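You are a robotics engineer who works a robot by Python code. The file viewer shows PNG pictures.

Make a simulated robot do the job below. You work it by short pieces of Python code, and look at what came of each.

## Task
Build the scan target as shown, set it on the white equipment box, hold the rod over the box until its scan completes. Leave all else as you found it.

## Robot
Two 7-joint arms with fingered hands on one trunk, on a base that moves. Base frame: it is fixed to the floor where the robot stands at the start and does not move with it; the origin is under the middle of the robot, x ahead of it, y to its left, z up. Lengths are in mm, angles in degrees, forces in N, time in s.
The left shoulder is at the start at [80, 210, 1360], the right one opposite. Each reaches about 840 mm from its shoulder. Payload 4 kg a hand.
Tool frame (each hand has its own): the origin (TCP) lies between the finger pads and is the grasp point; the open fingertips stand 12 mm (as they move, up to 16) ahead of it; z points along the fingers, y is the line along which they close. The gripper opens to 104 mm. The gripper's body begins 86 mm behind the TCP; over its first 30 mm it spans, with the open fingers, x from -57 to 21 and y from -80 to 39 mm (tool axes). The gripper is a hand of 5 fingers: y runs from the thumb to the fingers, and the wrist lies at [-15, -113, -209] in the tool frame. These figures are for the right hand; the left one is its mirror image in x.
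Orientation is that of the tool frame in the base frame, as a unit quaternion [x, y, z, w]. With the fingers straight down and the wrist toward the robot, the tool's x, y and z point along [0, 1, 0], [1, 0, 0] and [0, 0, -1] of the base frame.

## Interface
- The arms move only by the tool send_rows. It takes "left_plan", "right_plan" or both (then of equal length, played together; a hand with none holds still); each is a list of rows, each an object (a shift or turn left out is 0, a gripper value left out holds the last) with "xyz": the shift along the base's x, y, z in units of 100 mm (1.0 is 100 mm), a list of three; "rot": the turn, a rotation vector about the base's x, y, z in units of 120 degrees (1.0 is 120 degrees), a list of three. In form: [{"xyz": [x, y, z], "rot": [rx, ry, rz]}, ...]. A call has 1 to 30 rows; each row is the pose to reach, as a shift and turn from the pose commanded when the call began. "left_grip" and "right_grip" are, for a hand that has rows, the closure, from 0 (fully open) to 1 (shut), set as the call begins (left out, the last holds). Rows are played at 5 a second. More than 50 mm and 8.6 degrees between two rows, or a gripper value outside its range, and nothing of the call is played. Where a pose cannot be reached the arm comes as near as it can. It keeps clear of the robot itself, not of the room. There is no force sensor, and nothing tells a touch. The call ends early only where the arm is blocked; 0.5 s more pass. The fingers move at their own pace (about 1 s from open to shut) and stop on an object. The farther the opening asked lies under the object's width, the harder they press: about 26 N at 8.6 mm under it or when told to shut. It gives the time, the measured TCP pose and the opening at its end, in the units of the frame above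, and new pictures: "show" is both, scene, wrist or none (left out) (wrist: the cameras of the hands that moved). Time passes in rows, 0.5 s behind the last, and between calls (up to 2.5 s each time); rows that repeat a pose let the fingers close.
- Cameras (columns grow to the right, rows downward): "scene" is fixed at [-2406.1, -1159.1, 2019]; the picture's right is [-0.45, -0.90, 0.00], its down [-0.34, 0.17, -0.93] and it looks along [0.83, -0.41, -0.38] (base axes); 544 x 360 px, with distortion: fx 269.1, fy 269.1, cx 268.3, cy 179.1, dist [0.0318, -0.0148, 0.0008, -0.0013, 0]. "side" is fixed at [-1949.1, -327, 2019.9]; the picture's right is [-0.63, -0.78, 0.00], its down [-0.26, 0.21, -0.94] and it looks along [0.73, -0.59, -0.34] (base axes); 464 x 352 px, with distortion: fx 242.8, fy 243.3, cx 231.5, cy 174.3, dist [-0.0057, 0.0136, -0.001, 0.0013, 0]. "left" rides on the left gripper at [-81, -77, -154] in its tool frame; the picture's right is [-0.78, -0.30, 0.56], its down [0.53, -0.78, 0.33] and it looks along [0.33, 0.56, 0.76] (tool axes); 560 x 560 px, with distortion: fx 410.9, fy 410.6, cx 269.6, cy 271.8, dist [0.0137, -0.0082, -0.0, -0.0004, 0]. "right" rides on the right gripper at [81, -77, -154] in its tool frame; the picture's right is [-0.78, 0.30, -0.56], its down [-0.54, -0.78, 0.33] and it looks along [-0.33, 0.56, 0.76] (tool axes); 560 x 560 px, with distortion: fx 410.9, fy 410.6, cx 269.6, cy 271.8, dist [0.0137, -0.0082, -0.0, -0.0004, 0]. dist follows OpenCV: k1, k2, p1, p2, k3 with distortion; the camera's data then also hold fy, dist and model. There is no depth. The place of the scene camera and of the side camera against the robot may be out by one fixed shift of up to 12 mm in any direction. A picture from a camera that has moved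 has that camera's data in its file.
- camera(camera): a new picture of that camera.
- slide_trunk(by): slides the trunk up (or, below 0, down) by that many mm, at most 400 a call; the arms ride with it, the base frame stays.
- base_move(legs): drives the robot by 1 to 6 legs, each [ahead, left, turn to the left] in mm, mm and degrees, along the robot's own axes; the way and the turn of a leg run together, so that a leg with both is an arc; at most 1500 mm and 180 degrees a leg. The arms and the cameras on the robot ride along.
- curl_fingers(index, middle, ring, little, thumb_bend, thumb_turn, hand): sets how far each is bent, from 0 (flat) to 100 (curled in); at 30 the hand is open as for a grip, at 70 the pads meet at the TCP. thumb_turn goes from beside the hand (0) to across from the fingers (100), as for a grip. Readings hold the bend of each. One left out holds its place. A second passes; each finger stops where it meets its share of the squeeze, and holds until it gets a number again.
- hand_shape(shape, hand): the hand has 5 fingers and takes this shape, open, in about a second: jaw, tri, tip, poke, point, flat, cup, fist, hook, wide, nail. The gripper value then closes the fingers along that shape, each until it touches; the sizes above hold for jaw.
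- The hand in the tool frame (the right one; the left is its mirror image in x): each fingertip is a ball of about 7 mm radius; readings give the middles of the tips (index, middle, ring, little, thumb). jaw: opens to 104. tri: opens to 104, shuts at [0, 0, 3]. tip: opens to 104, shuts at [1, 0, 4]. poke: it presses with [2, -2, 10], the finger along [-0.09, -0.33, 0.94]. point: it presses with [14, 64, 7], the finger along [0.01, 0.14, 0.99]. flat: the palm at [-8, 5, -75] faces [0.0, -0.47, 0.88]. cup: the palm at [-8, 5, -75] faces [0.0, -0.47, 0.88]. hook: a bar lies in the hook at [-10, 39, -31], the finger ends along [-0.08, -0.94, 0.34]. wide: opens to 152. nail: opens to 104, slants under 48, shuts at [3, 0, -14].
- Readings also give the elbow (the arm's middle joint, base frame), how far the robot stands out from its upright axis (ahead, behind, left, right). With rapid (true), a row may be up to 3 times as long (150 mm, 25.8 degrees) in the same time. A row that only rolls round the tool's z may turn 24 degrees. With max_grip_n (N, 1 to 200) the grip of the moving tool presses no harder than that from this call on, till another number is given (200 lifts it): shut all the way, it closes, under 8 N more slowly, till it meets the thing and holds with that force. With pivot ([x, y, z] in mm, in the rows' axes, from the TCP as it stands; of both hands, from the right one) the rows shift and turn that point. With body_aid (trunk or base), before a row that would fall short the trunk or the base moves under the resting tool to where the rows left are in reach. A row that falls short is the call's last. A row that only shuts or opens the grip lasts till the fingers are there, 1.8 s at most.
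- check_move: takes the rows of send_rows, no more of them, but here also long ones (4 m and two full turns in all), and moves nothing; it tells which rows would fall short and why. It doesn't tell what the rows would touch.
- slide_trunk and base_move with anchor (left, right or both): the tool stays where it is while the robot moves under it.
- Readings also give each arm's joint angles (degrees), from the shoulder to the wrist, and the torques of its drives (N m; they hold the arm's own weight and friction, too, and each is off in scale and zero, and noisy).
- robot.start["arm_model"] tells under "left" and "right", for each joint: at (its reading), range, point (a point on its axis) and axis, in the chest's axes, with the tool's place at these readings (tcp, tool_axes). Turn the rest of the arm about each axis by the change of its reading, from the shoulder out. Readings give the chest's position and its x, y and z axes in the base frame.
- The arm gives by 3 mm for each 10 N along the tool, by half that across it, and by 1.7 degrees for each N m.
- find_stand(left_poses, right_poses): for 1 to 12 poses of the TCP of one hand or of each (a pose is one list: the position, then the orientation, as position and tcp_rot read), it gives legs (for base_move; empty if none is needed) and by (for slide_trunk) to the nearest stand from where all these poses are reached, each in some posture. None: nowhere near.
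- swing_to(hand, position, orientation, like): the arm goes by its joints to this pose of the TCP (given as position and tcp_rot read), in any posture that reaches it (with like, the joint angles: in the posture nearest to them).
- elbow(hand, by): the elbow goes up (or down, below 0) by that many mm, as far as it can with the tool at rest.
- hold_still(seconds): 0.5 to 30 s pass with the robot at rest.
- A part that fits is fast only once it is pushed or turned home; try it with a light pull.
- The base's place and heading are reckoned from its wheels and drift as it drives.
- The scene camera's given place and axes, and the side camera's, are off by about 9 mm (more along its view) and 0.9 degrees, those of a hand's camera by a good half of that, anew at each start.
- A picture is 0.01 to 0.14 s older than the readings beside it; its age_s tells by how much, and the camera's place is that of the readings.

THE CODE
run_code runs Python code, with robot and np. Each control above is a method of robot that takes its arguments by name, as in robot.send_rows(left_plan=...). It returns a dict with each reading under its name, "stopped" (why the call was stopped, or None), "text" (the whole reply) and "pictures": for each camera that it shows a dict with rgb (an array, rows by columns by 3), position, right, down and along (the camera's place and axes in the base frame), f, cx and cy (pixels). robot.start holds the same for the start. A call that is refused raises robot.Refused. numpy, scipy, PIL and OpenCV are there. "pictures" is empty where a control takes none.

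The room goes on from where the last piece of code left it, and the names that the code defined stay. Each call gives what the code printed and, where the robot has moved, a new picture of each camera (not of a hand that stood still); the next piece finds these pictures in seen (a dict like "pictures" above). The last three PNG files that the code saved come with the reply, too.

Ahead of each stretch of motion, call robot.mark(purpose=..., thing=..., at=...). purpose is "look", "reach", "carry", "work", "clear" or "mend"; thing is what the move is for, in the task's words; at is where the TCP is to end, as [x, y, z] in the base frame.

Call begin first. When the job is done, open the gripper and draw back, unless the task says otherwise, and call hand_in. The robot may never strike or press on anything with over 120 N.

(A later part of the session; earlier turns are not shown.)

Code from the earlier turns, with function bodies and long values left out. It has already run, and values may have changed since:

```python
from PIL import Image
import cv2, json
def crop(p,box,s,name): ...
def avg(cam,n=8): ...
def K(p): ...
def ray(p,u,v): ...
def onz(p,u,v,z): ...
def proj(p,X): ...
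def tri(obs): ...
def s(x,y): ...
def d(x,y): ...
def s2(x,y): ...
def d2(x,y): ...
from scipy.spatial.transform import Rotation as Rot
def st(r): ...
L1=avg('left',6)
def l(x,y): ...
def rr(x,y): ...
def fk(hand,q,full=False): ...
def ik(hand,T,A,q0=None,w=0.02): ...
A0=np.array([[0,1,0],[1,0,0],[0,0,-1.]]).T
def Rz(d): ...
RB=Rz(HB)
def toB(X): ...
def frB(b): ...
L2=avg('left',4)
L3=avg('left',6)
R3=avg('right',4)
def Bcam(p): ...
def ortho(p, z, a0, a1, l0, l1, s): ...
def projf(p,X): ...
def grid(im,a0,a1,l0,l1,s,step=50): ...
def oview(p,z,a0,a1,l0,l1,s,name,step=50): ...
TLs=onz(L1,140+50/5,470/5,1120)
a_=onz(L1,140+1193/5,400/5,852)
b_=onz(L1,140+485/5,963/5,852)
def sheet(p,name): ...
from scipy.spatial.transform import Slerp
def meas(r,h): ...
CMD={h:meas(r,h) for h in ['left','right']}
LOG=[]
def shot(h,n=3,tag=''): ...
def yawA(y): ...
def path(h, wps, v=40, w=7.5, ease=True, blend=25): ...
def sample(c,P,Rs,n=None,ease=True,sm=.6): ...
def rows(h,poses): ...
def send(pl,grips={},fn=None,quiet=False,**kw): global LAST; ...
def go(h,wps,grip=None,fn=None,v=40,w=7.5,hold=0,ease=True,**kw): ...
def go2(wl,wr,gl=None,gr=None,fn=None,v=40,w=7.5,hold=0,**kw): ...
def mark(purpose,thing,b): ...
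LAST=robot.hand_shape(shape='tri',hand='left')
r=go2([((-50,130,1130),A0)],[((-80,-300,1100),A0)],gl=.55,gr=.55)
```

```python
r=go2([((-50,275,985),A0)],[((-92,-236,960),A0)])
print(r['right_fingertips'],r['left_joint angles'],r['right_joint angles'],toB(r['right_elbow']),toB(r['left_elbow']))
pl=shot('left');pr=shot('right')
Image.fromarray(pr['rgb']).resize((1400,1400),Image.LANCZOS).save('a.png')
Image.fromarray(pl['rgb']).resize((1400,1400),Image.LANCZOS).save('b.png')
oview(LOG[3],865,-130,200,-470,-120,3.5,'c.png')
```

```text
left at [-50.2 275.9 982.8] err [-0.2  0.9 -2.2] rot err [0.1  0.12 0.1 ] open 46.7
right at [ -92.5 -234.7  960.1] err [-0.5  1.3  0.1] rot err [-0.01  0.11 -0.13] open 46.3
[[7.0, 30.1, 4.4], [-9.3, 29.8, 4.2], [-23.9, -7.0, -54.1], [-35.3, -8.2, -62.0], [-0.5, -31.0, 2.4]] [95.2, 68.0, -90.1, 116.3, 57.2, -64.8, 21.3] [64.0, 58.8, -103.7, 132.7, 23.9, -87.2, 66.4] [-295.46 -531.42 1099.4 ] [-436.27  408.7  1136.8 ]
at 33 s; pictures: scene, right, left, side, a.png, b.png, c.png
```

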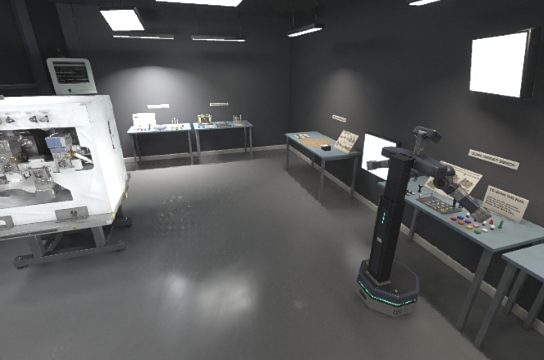

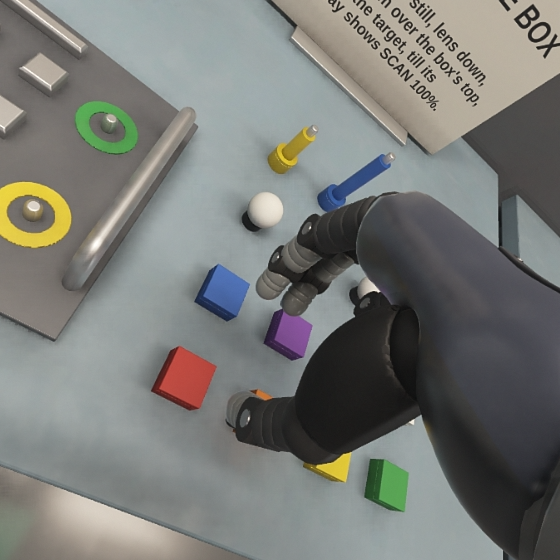

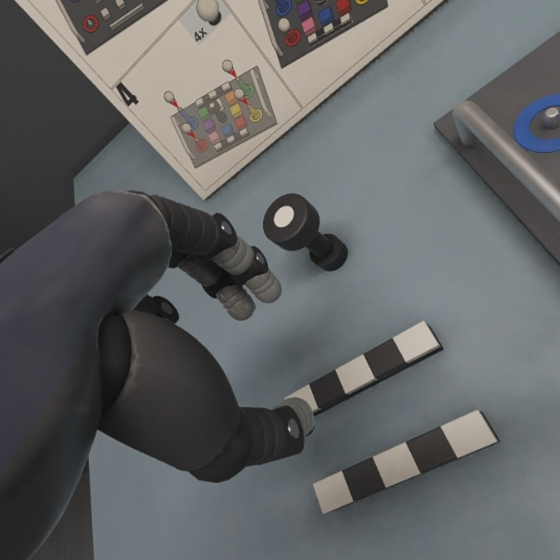

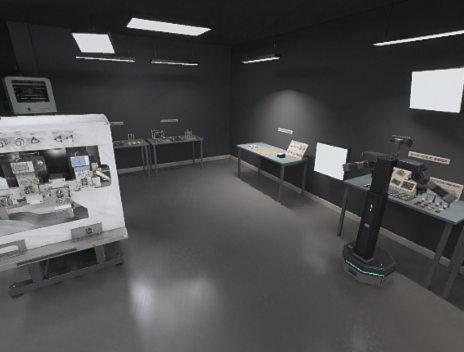

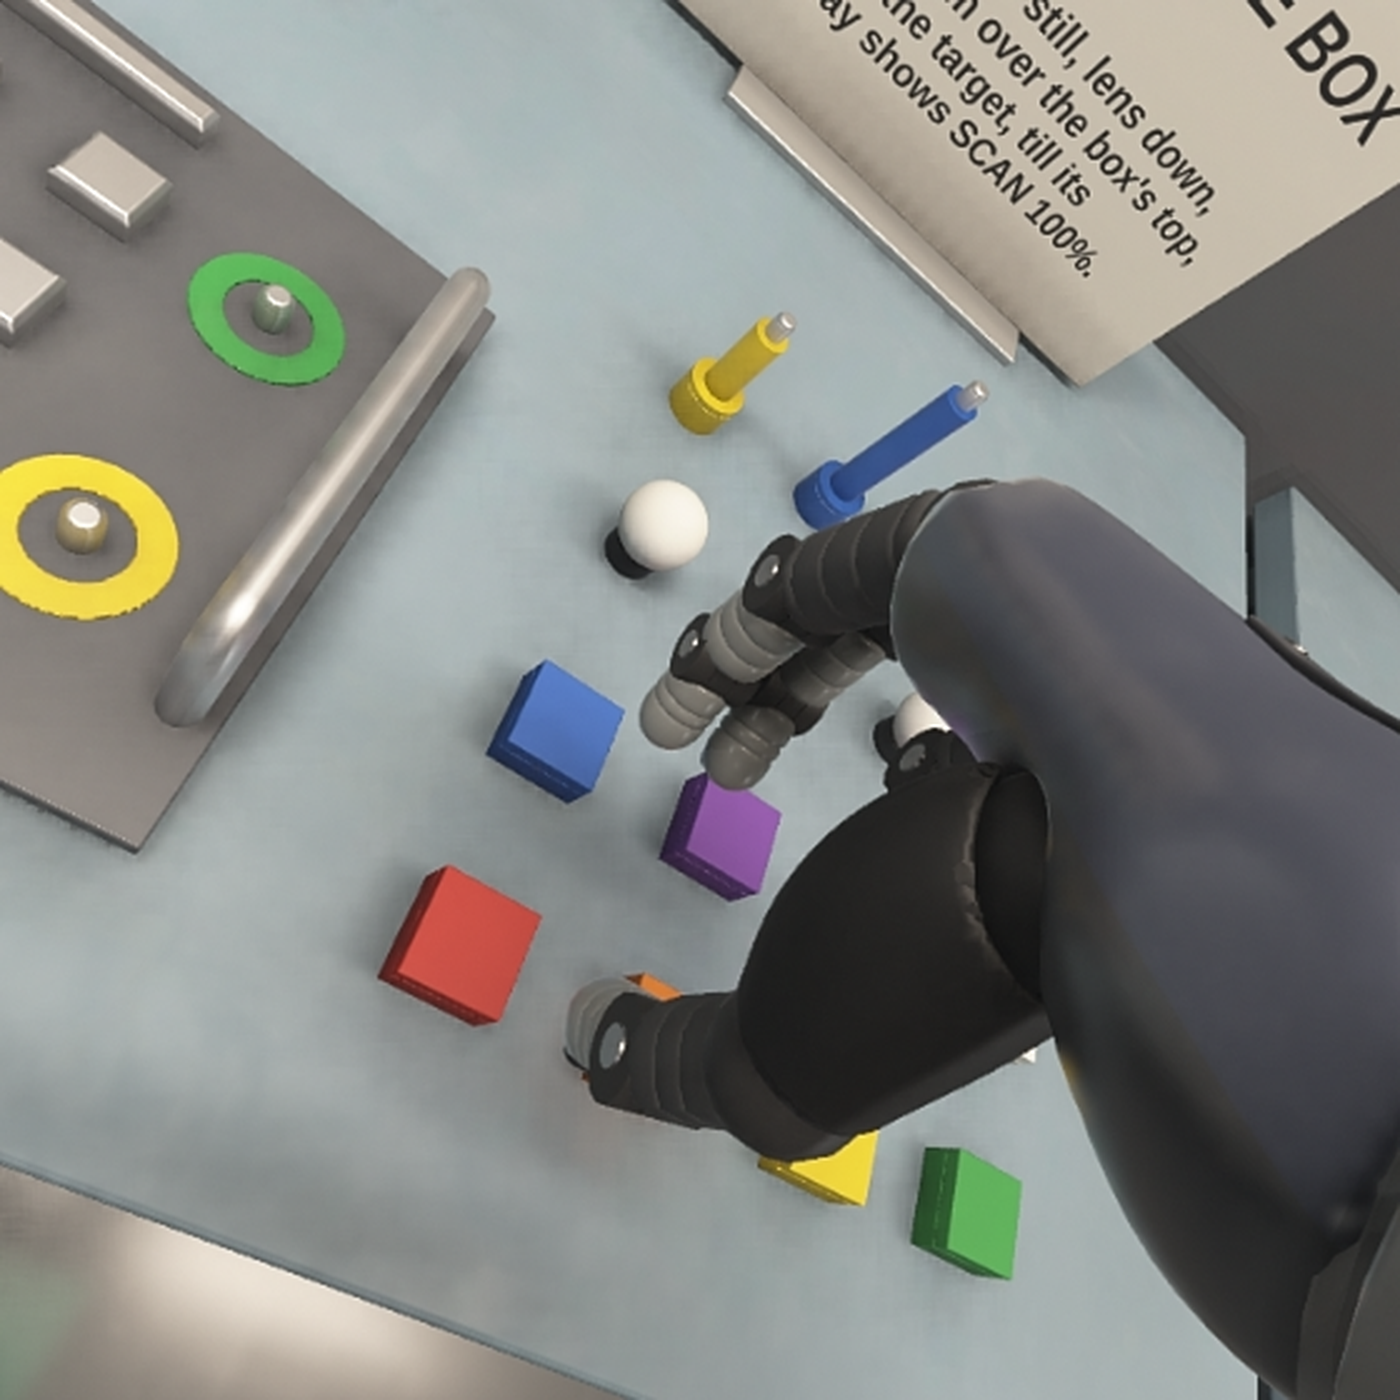

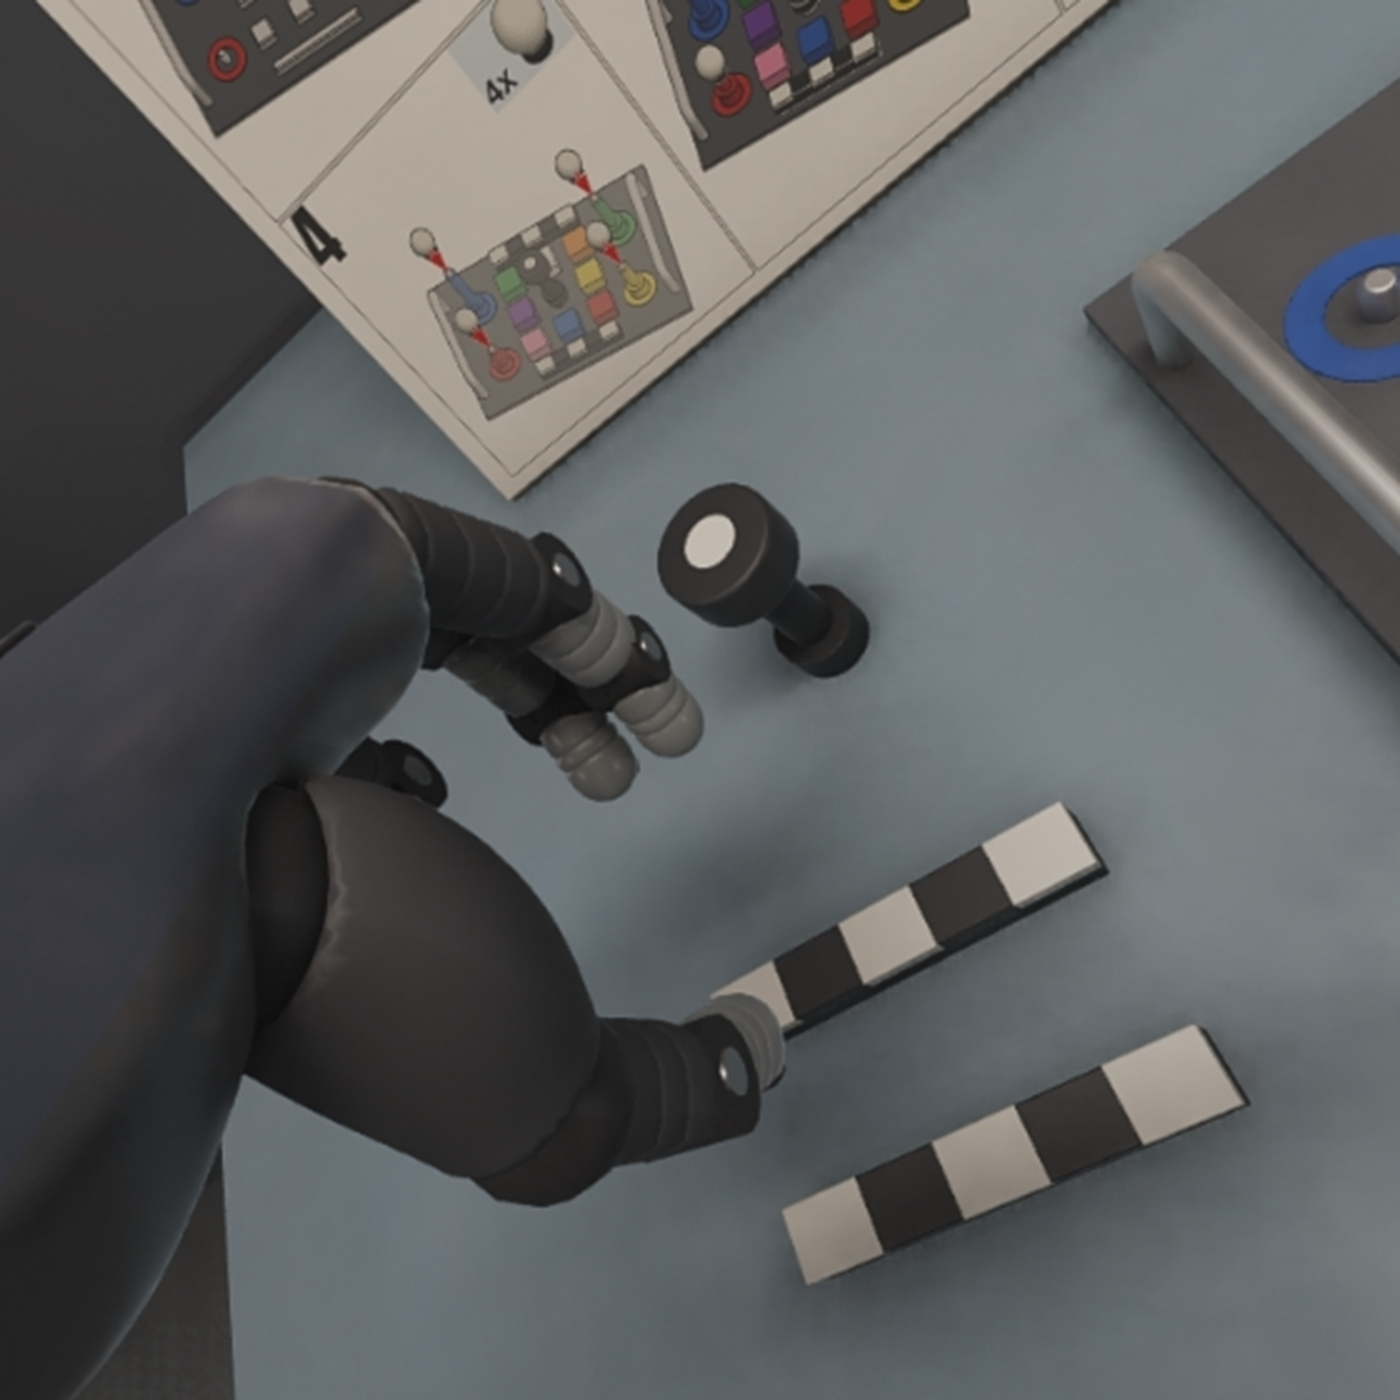

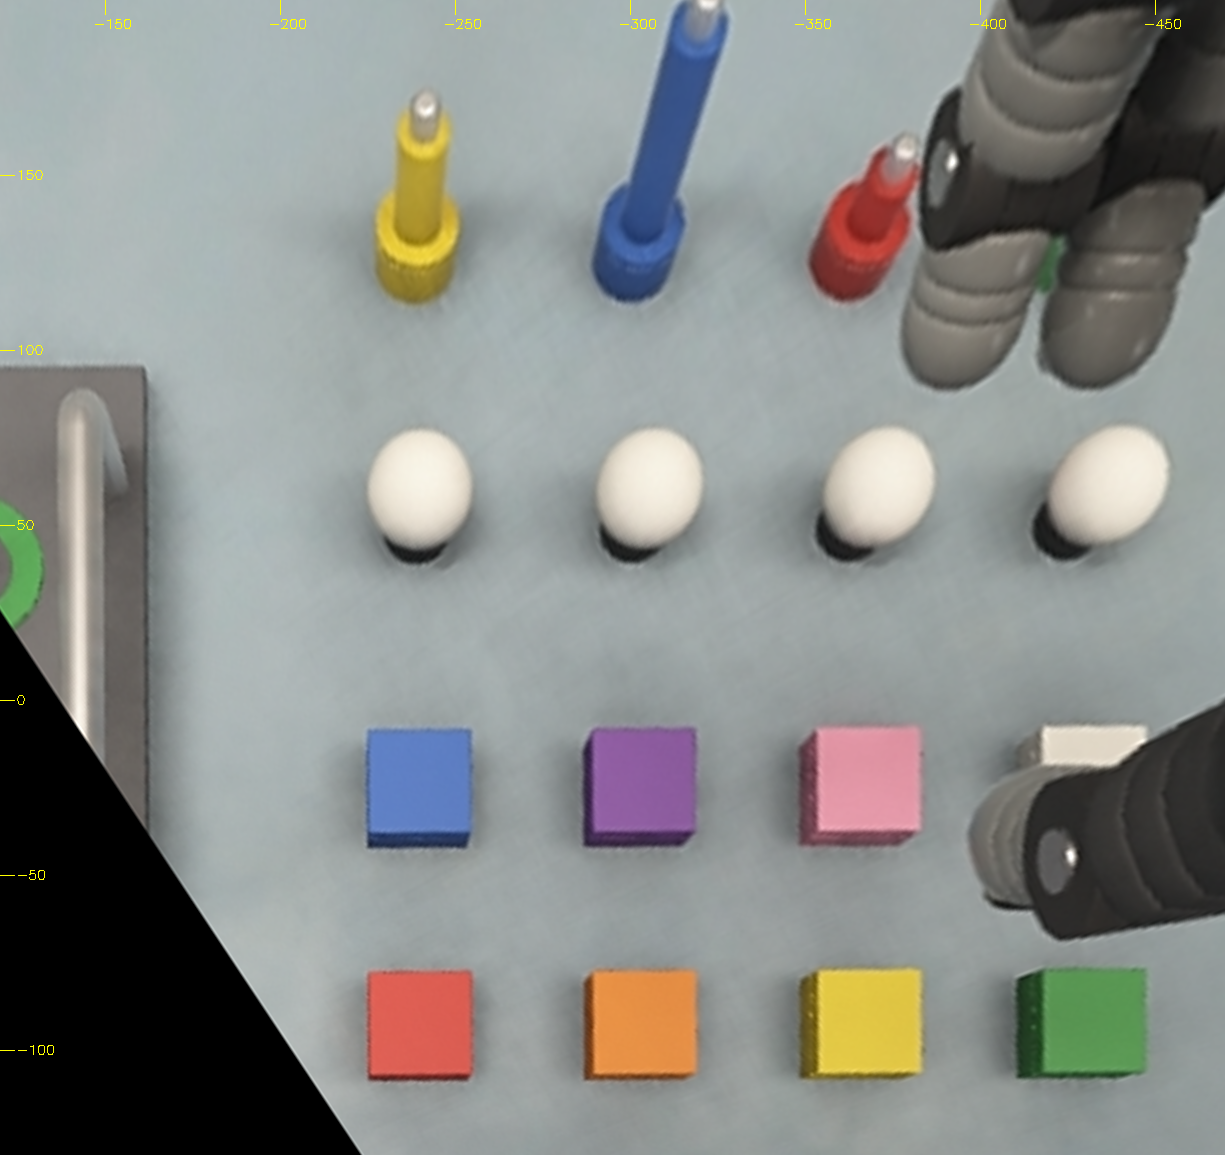

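```python
from scipy.ndimage import map_coordinates, gaussian_filter
PAR={}; SIG={}; PRI={}
def addp(n,v,s):
    PAR[n]=np.array(v,float).reshape(-1); PRI[n]=PAR[n].copy(); SIG[n]=np.ones_like(PAR[n])*s
for h in ['left','right']: addp('m_'+h,np.zeros(6),[4,4,4,.5,.5,.5])
def rv(v): return cv2.Rodrigues(np.radians(np.array(v,float)))[0]
def tcp_of(p,V=PAR):
    n=V.get('n%d'%p['id'],np.zeros(6)); return p['T']+n[:3], rv(n[3:])@p['A']
def cam(p,V=PAR):
    m=V['m_'+p['hand']]; T,A=tcp_of(p,V)
    if 'ct' not in p:
        p['ct']=p['A'].T@(p['position']-p['T']); p['cR']=p['A'].T@np.array([p['right'],p['down'],p['along']]).T
    Rm=A@rv(m[3:])@p['cR']
    q={k:p[k] for k in ['f','fy','cx','cy','dist','rgb']}
    q.update(position=T+A@(p['ct']+m[:3]),right=Rm[:,0],down=Rm[:,1],along=Rm[:,2]); return q
def seg(a,b,n,m=.12):
    t=np.linspace(m,1-m,n)[:,None]; a=np.array(a,float);b=np.array(b,float); d=(b-a)/np.linalg.norm(b-a)
    return a+(b-a)*t, np.tile(d,(n,1))
def circ(c,r,n,t0=0,t1=360):
    t=np.radians(t0+(t1-t0)*(np.arange(n)+.5)/n); return np.array(c)+r*np.c_[np.cos(t),np.sin(t),0*t], np.c_[-np.sin(t),np.cos(t),0*t]
def sph(c,r,C,n,ref=(0,0,1),t0=0,t1=360):
    c=np.array(c,float); d=C-c; D=np.linalg.norm(d); d/=D; e1=np.array(ref,float); e1=e1-d*(e1@d); e1/=np.linalg.norm(e1); e2=np.cross(d,e1)
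    t=np.radians(t0+(t1-t0)*(np.arange(n)+.5)/n)[:,None]; rr_=r*np.sqrt(1-r*r/D/D)
    return c+d*r*r/D+rr_*(np.cos(t)*e1+np.sin(t)*e2), -np.sin(t)*e1+np.cos(t)*e2
def cat(L): return np.vstack([x[0] for x in L]),np.vstack([x[1] for x in L])
def xf(PT,R,t): return PT[0]@R.T+t, PT[1]@R.T
def rect(ha,hl,z,n,ca=0,cl=0):
    c=[(ca+ha,cl+hl,z),(ca+ha,cl-hl,z),(ca-ha,cl-hl,z),(ca-ha,cl+hl,z)]
    return cat([seg(c[i],c[(i+1)%4],n) for i in range(4)])
def boxsil(ha,hl,h,Cl,n,nv=3):
    # silhouette of a box with top at z=0, camera at Cl in its frame
    c=np.array([(ha,hl),(ha,-hl),(-ha,-hl),(-ha,hl)],float); vis=[Cl[0]>ha,Cl[1]<-hl,Cl[0]<-ha,Cl[1]>hl]; L=[]
    for i in range(4):
        z=-h if vis[i] else 0; L.append(seg((*c[i],z),(*c[(i+1)%4],z),n))
        if vis[i]!=vis[i-1]: L.append(seg((*c[i],0),(*c[i],-h),nv,.3))
    return cat(L)
HM={}
def handmask(p):
    m=np.zeros((560,560),np.uint8)
    poly=np.array([(560,285),(500,245),(420,190),(370,190),(345,205),(305,210),(295,238),(272,248),(262,275),(300,290),(340,275),(352,300),(352,320),(318,340),(296,375),(292,395),(250,395),(232,408),(234,440),(280,455),(315,468),(350,460),(418,420),(450,500),(500,560),(560,560)])
    if p['hand']=='left': poly=np.c_[539-poly[:,0],poly[:,1]]; poly[poly[:,0]<0,0]=0
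    cv2.fillPoly(m,[poly.astype(np.int32)],1)
    q=cam(p); T,A=tcp_of(p)
    for i in [0,1,4]:
        if p['tips'][i][2]<-30: continue
        for dz,dy in [(0,0),(-10,2),(-20,5)]:
            X=T+A@(p['tips'][i]+[0,dy*(1 if i<4 else -1),dz]); u=projf(q,X)[0]; cv2.circle(m,(int(u[0]),int(u[1])),int(411*(8 if dz==0 else 10)/np.linalg.norm(X-q['position'])),1,-1)
    if p['open']>90:
        poly=np.array([(300,385),(200,465),(200,505),(240,505),(350,450)])
        if p['hand']=='left': poly=np.c_[539-poly[:,0],poly[:,1]]
        cv2.fillPoly(m,[poly.astype(np.int32)],1)
    return cv2.dilate(m,np.ones((7,7),np.uint8))
def findedges(p,fn,rad,usemask=True,thr=5):
    q=cam(p); X,Tn=fn(PAR,q,p); 
    if ((X-q['position'])@q['along']).min()<30: return None
    u=projf(q,X); t=projf(q,X+Tn*.3)-u; t/=np.linalg.norm(t,axis=1)[:,None]+1e-9; nrm=np.c_[-t[:,1],t[:,0]]
    ok=(u>3+rad).all(1)&(u<556-rad).all(1)
    if usemask:
        hm=handmask(p); ui=np.clip(u,0,559).astype(int); ok&=hm[ui[:,1],ui[:,0]]==0
    if ok.sum()==0: return None
    if 'f32' not in p: p['f32']=p['rgb'].astype(np.float32)
    s_=np.arange(-rad-1,rad+1.01,.25); prof=0
    for k in [-1,0,1]:
        xy=(u[:,None,:]+nrm[:,None,:]*s_[None,:,None]+t[:,None,:]*k).astype(np.float32)
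        prof=prof+cv2.remap(p['f32'],xy[...,0],xy[...,1],cv2.INTER_CUBIC)/3
    g=np.linalg.norm(prof[:,4:]-prof[:,:-4],axis=2); sg=s_[2:-2]; g=gaussian_filter(g,(0,1))
    pk=np.zeros_like(g); pk[:,1:-1]=g[:,1:-1]*((g[:,1:-1]>=g[:,2:])&(g[:,1:-1]>=g[:,:-2]))
    i=np.argmax(pk*np.exp(-.5*(sg/(rad*.8))**2),1); ar=np.arange(len(u)); ok&=pk[ar,i]>thr; i=np.clip(i,1,len(sg)-2)
    y0,y1,y2=g[ar,i-1],g[ar,i],g[ar,i+1]; off=sg[i]+.25*.5*(y0-y2)/(y0-2*y1+y2-1e-9)
    idx=np.where(ok)[0]
    if len(idx)<3: return None
    return dict(p=p,fn=fn,idx=idx,e=(u+nrm*off[:,None])[idx],n=nrm[idx],N=len(u))
def fit(items,free,rads=(6,3,2),sig=.5,verbose=True):
    # items: (pic, fn, usemask)
    for it in items:
        n='n%d'%it[0]['id']
        if n not in PAR: addp(n,np.zeros(6),[.7,.7,.7,.1,.1,.1])
    for rad in rads:
        obs=[o for o in (findedges(it[0],it[1],rad,*it[2:]) for it in items) if o]
        x0=np.concatenate([PAR[n] for n in free]); sg=np.concatenate([SIG[n] for n in free]); pr=np.concatenate([PRI[n] for n in free]); sp=np.cumsum([len(PAR[n]) for n in free])[:-1]
        def res(x):
            V=dict(PAR); V.update(zip(free,np.split(x,sp))); cs={}; out=[]
            for o in obs:
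                p=o['p']
                if p['id'] not in cs: cs[p['id']]=cam(p,V)
                q=cs[p['id']]; X=o['fn'](V,q,p)[0]
                if len(X)!=o['N']: out.append(np.zeros(len(o['idx']))); continue
                out.append(((projf(q,X[o['idx']])-o['e'])*o['n']).sum(1))
            return np.concatenate(out)
        x=x0.copy(); r0=res(x); J=np.array([(res(x+np.eye(len(x))[k]*sg[k]*1e-3)-r0)/(sg[k]*1e-3) for k in range(len(x))]).T
        dx=np.zeros_like(x)
        for itn in range(15):
            rr_=r0+J@dx; c=max(.5,rad*.5*.75**itn); w=1/(1+(rr_/c)**2)**1.5/sig**2
            H=J.T@(J*w[:,None])+np.diag(1/sg**2); dx=-np.linalg.solve(H,J.T@(w*r0)+(x-pr)/sg**2)
        x=x+dx; PAR.update(zip(free,np.split(x,sp))); rr_=res(x)
    sd=np.split(np.sqrt(np.diag(np.linalg.inv(H))),sp)
    if verbose:
        print('n',len(rr_),'med',np.median(abs(rr_)).round(2),'inl',(abs(rr_)<.8).mean().round(2))
        for n,s_ in zip(free,sd): print('  ',n,PAR[n].round(2),'+-',s_.round(2))
    return obs
def draw(items,p,name,box=(0,0,560,560),s=2.5,obs=None):
    im=np.array(Image.fromarray(p['rgb']).crop(box).resize((int((box[2]-box[0])*s),int((box[3]-box[1])*s)),Image.LANCZOS)); q=cam(p)
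    for it in items:
        if it[0] is p:
            for u in projf(q,it[1](PAR,q,p)[0]):
                if abs(u).max()<2000: cv2.circle(im,(int(round((u[0]+.5-box[0])*s-.5)),int(round((u[1]+.5-box[1])*s-.5))),1,(0,255,255),-1)
    if name: Image.fromarray(im).save(name)
    return im
addp('zt',[851],10); addp('tile',[15,14],[.5,2]); addp('plate',[-4,-10,0,6],[10,10,1,3]); addp('pd',[150,105,98,45,22,13],2)
TP=dict(red=(-92,-240),orange=(-92,-304),yellow=(-92,-368),green=(-92,-432),blue=(-23,-240),purple=(-23,-304),pink=(-23,-368),white=(-23,-432))
for k,v in TP.items(): addp('t_'+k,[*v,0],[8,8,1])
def f_tile(k):
    def f(V,q,p):
        t=V['t_'+k]; R=rv([0,0,t[2]]); c=np.array([t[0],t[1],V['zt'][0]+V['tile'][1]])
        return xf(boxsil(V['tile'][0],V['tile'][0],V['tile'][1],R.T@(q['position']-c),7),R,c)
    return f
def plateRT(V): t=V['plate']; return rv([0,0,t[2]]),np.array([t[0],t[1],V['zt'][0]+t[3]])
def f_ring(sa,sl,inner=True):
    def f(V,q,p):
        d=V['pd']; c=(sa*d[3],sl*d[2],0); return xf(cat([circ(c,d[4],24)]+([circ(c,d[5],12)] if inner else [])),*plateRT(V))
    return f
def f_plate(V,q,p):
    R,c=plateRT(V); d=V['pd']; return xf(boxsil(d[1],d[0],V['plate'][3],R.T@(q['position']-c),24,0),R,c)
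for i in range(4): addp('b%d'%i,[52,-240-64*i],8)
addp('ball',[14,24],[1,4])
def f_ball(i): return lambda V,q,p: sph([*V['b%d'%i],V['zt'][0]+V['ball'][1]],V['ball'][0],q['position'],18,t0=-120,t1=120)
addp('bar',[9,60,14],[.5,1,3]); addp('bar0',[-44,279,0],[8,8,1]); addp('bar1',[-104,279,0],[8,8,1])
def barwhite(b): return cat([rect(b[0],b[1]/5,0,5,0,k*b[1]*.8) for k in (-1,0,1)])
def f_bar(i):
    def f(V,q,p):
        t=V['bar%d'%i]; b=V['bar']; return xf(barwhite(b),rv([0,0,t[2]]),np.array([t[0],t[1],V['zt'][0]+b[2]]))
    return f
addp('tipr',[6.3],.7)
def f_tip(i):
    def f(V,q,p):
        T,A=tcp_of(p,V); return sph(T+A@p['tips'][i],V['tipr'][0],q['position'],14,ref=A@np.array([0,-.5,.87]),t0=-85,t1=85)
    return f
items=[]
for p in LOG:
    if p['hand']=='right':
        items+=[(p,f_tile(k)) for k in TP]+[(p,f_ball(i)) for i in range(4)]
    else: items+=[(p,f_bar(i)) for i in range(2)]
    items+=[(p,f_ring(a,b)) for a in (-1,1) for b in (-1,1)]+[(p,f_plate)]
    if p['id']>1: items+=[(p,f_tip(i),False) for i in (0,1)]
draw(items,LOG[5],'a.png');draw(items,LOG[4],'b.png');draw(items,LOG[2],'c.png')
```

```text
at 33 s; pictures: a.png, b.png, c.png
```

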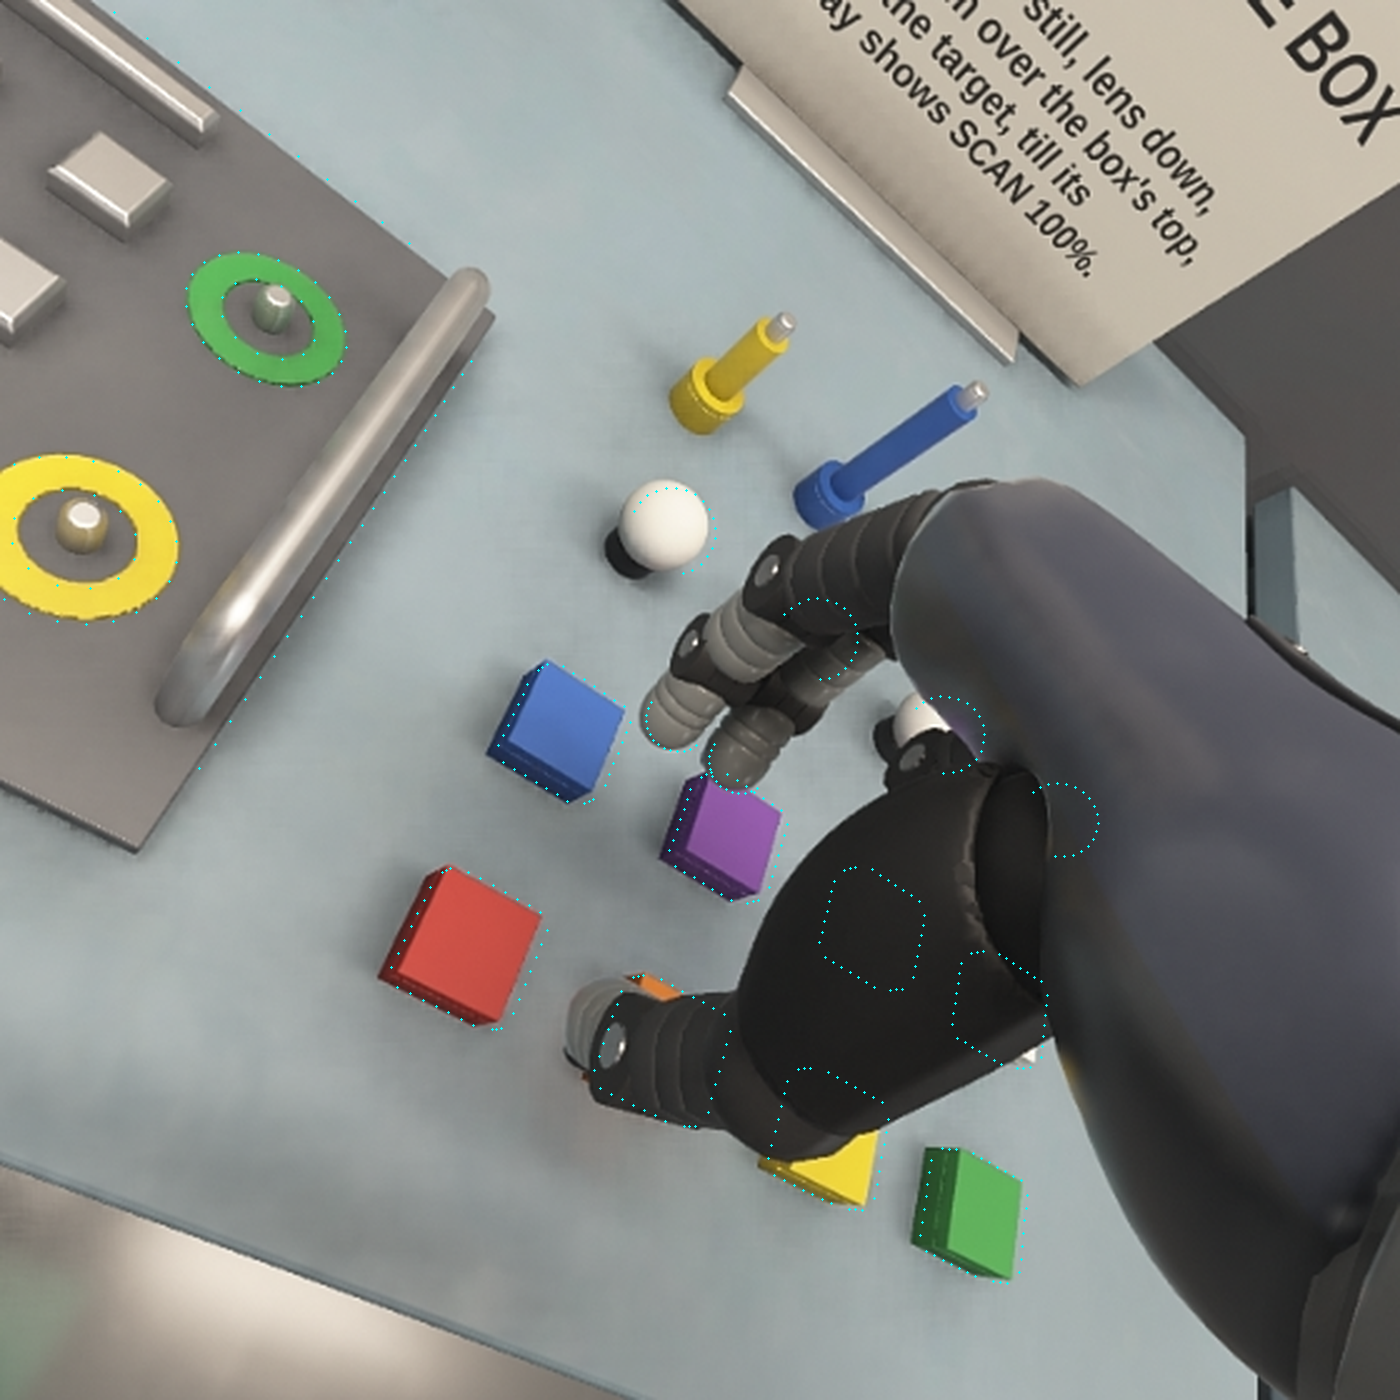

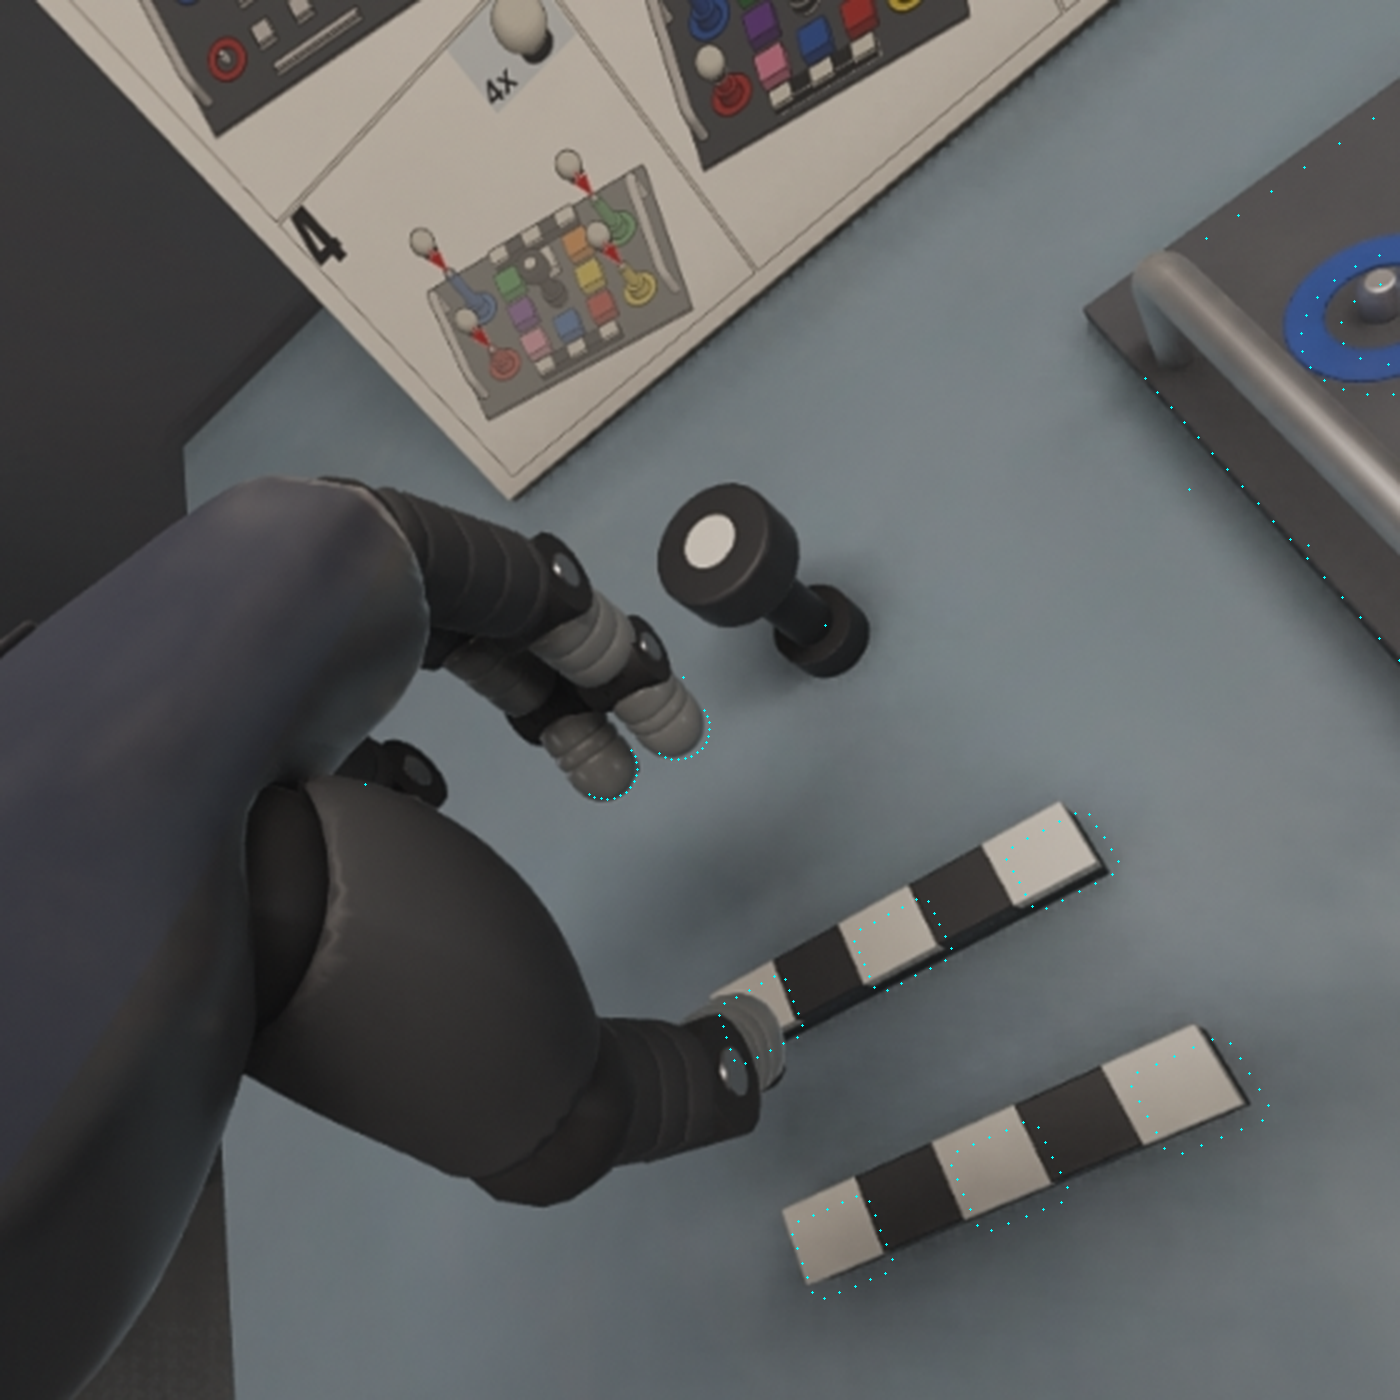

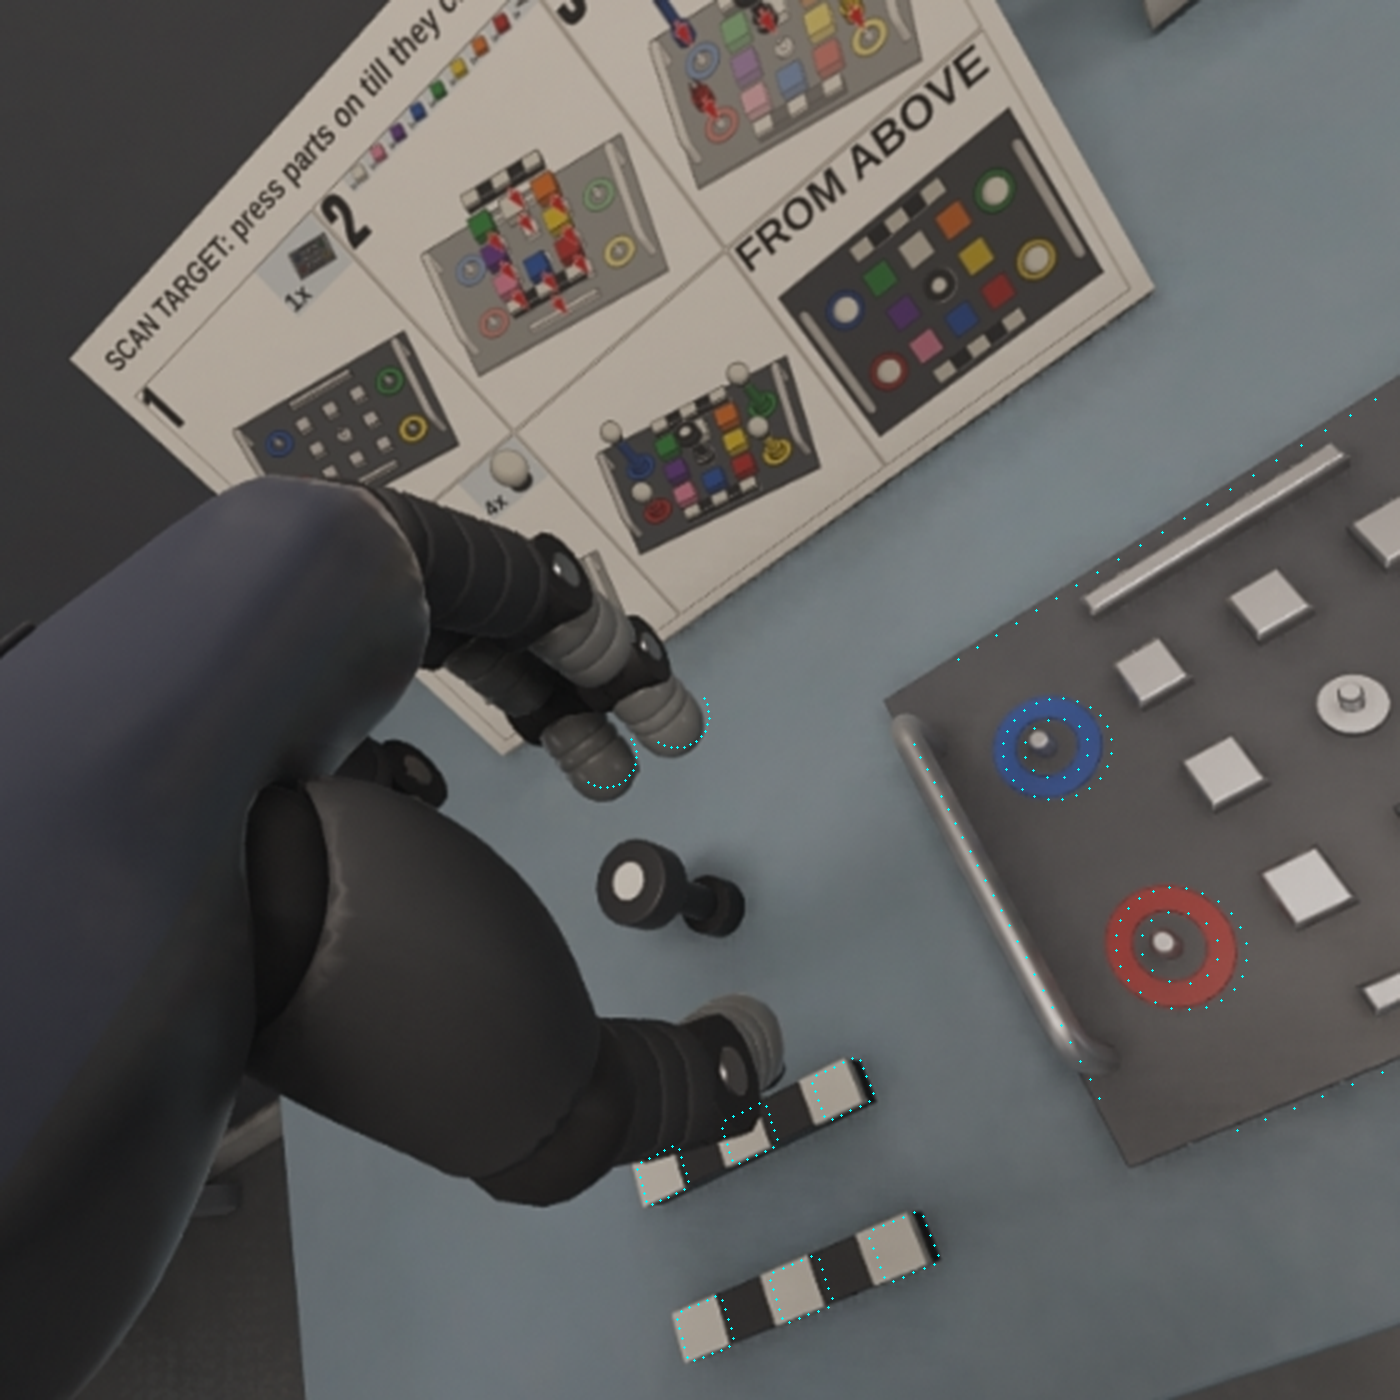

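```python
for p in LOG:
    cam(p); print(p['id'],p['hand'],'T',p['T'],'cam',p['position'],'ct',p['ct'],Rot.from_matrix(p['cR']).as_rotvec(degrees=True),p['tips'][:2].ravel())
x=robot.camera(camera='left'); print(x['text']); print(x['pictures']['left']['position'])
```

```text
0 left T [ -46.13  -42.34 1281.8 ] cam [-122.24 -123.6  1433.6 ] ct [ -80.7   -76.45 -151.93] [ -38.51  -38.52 -143.62] [-5.7 57.3  2.9 10.4 59.5  4.4]
1 right T [ -47.76 -491.83 1233.2 ] cam [-123.55 -409.45 1387.8 ] ct [  82.49  -76.3  -154.29] [-38.55  38.43 143.57] [  5.7  58.1   2.9 -10.2  59.    4. ]
2 left T [ -51.01  132.16 1130.  ] cam [-127.18   51.8  1282.5 ] ct [ -79.95  -76.65 -152.48] [ -38.57  -38.41 -143.59] [-8.9 30.3  4.4  9.  31.5  3.9]
3 right T [ -79.89 -299.68 1101.5 ] cam [-157.02 -218.87 1255.  ] ct [  80.93  -77.64 -153.19] [-38.58  38.57 143.52] [ 7.  30.1  4.4 -9.3 29.8  4.2]
4 left T [-50.25 275.86 982.8 ] cam [-124.86  194.77 1135.9 ] ct [ -80.68  -75.09 -153.08] [ -38.49  -38.55 -143.5 ] [-8.9 30.3  4.4  9.  31.5  3.9]
5 right T [ -92.5  -234.69  960.1 ] cam [-169.31 -154.52 1113.9 ] ct [  79.97  -77.29 -153.66] [-38.58  38.36 143.68] [ 7.  30.1  4.4 -9.3 29.8  4.2]
taken
[ -963.2 -3395.6  1135.9]
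at 33 s; pictures: none, as the robot has not moved
```

```python
CT={'right':np.array([81,-77,-154.]),'left':np.array([-81,-77,-154.])}
CR={'right':Rot.from_rotvec([-38.56,38.45,143.58],degrees=True).as_matrix(),'left':Rot.from_rotvec([-38.56,-38.45,-143.58],degrees=True).as_matrix()}
def rebase(p):
    h=p['hand']; p['Tr']=p.get('Tr',p['T']); p['Ar']=p.get('Ar',p['A'])
    Rc=Rot.from_matrix(np.array([p['right'],p['down'],p['along']]).T).as_matrix()
    p['A']=Rc@CR[h].T; p['T']=p['position']-p['A']@CT[h]; p['ct']=CT[h]; p['cR']=CR[h]
for p in LOG: rebase(p)
_shot=shot
def shot(h,n=3,tag=''):
    p=_shot(h,n,tag); rebase(p); p['cmd']=CMD[h][0].copy(); return p
for k in TP: PAR['t_'+k][1]+=2
for i in range(4): PAR['b%d'%i][1]+=2
for p in LOG: addp('n%d'%p['id'],np.zeros(6),[.7,.7,.7,.1,.1,.1])
free=list(PAR.keys())
obs=fit(items,free,rads=(7,5,3,2,2))
draw(items,LOG[5],'a.png');draw(items,LOG[2],'b.png')
```

```text
n 1505 med 0.12 inl 0.96
   m_left [-0.49 -0.07  1.64 -0.07  0.09  0.44] +- [0.58 0.63 0.76 0.11 0.1  0.11]
   m_right [-0.03 -2.79 -3.36 -0.11  0.12  0.54] +- [0.61 0.66 0.83 0.13 0.1  0.11]
   zt [849.35] +- [1.2]
   tile [14.86 15.52] +- [0.04 0.2 ]
   plate [-1.18 -9.47 -0.29  8.24] +- [0.76 0.44 0.09 0.58]
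   pd [150.22 104.47  98.27  45.21  21.66  12.91] +- [0.27 0.21 0.18 0.1  0.05 0.06]
   t_red [ -93.23 -238.87   -0.37] +- [0.74 0.49 0.35]
   t_orange [ -93.76 -303.76   -0.19] +- [0.8  0.55 0.55]
   t_yellow [ -94.25 -368.43   -0.16] +- [0.85 0.64 0.48]
   t_green [ -94.58 -433.36   -0.62] +- [0.91 0.76 0.36]
   t_blue [ -23.34 -239.39   -0.44] +- [0.8  0.47 0.39]
   t_purple [ -23.75 -304.34   -0.38] +- [0.84 0.54 0.46]
   t_pink [ -24.42 -368.96   -0.27] +- [0.9  0.64 0.56]
   t_white [ -24.67 -434.35   -0.16] +- [0.96 0.74 0.57]
   b0 [  56.43 -240.06] +- [0.91 0.47]
   b1 [  55.81 -305.11] +- [0.94 0.55]
   b2 [  55.16 -369.93] +- [0.96 0.64]
   b3 [  54.75 -434.77] +- [1.01 0.75]
   ball [14.29 23.47] +- [0.08 0.53]
   bar [ 9.1  58.22 13.67] +- [0.04 0.19 0.72]
   bar0 [-39.85 281.83  -0.27] +- [0.89 0.81 0.14]
   bar1 [-100.08  282.11   -0.32] +- [0.85 0.83 0.12]
   tipr [6.8] +- [0.09]
   n0 [ 0.28 -0.78  0.29  0.05  0.    0.03] +- [0.58 0.56 0.55 0.07 0.08 0.06]
   n1 [-0.6  -0.23 -0.21 -0.04  0.07 -0.02] +- [0.6  0.59 0.62 0.09 0.09 0.08]
   n2 [ 0.48 -0.95 -0.41 -0.02 -0.03 -0.09] +- [0.49 0.47 0.44 0.08 0.08 0.06]
   n3 [ 0.29  0.78 -0.    0.03 -0.02 -0.08] +- [0.47 0.48 0.46 0.08 0.08 0.07]
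   n4 [-1.19  0.78 -0.47 -0.03  0.03  0.05] +- [0.57 0.56 0.51 0.08 0.09 0.06]
   n5 [ 0.66  0.43  0.81 -0.   -0.06  0.09] +- [0.46 0.46 0.52 0.08 0.08 0.07]
at 33 s; pictures: a.png, b.png
```

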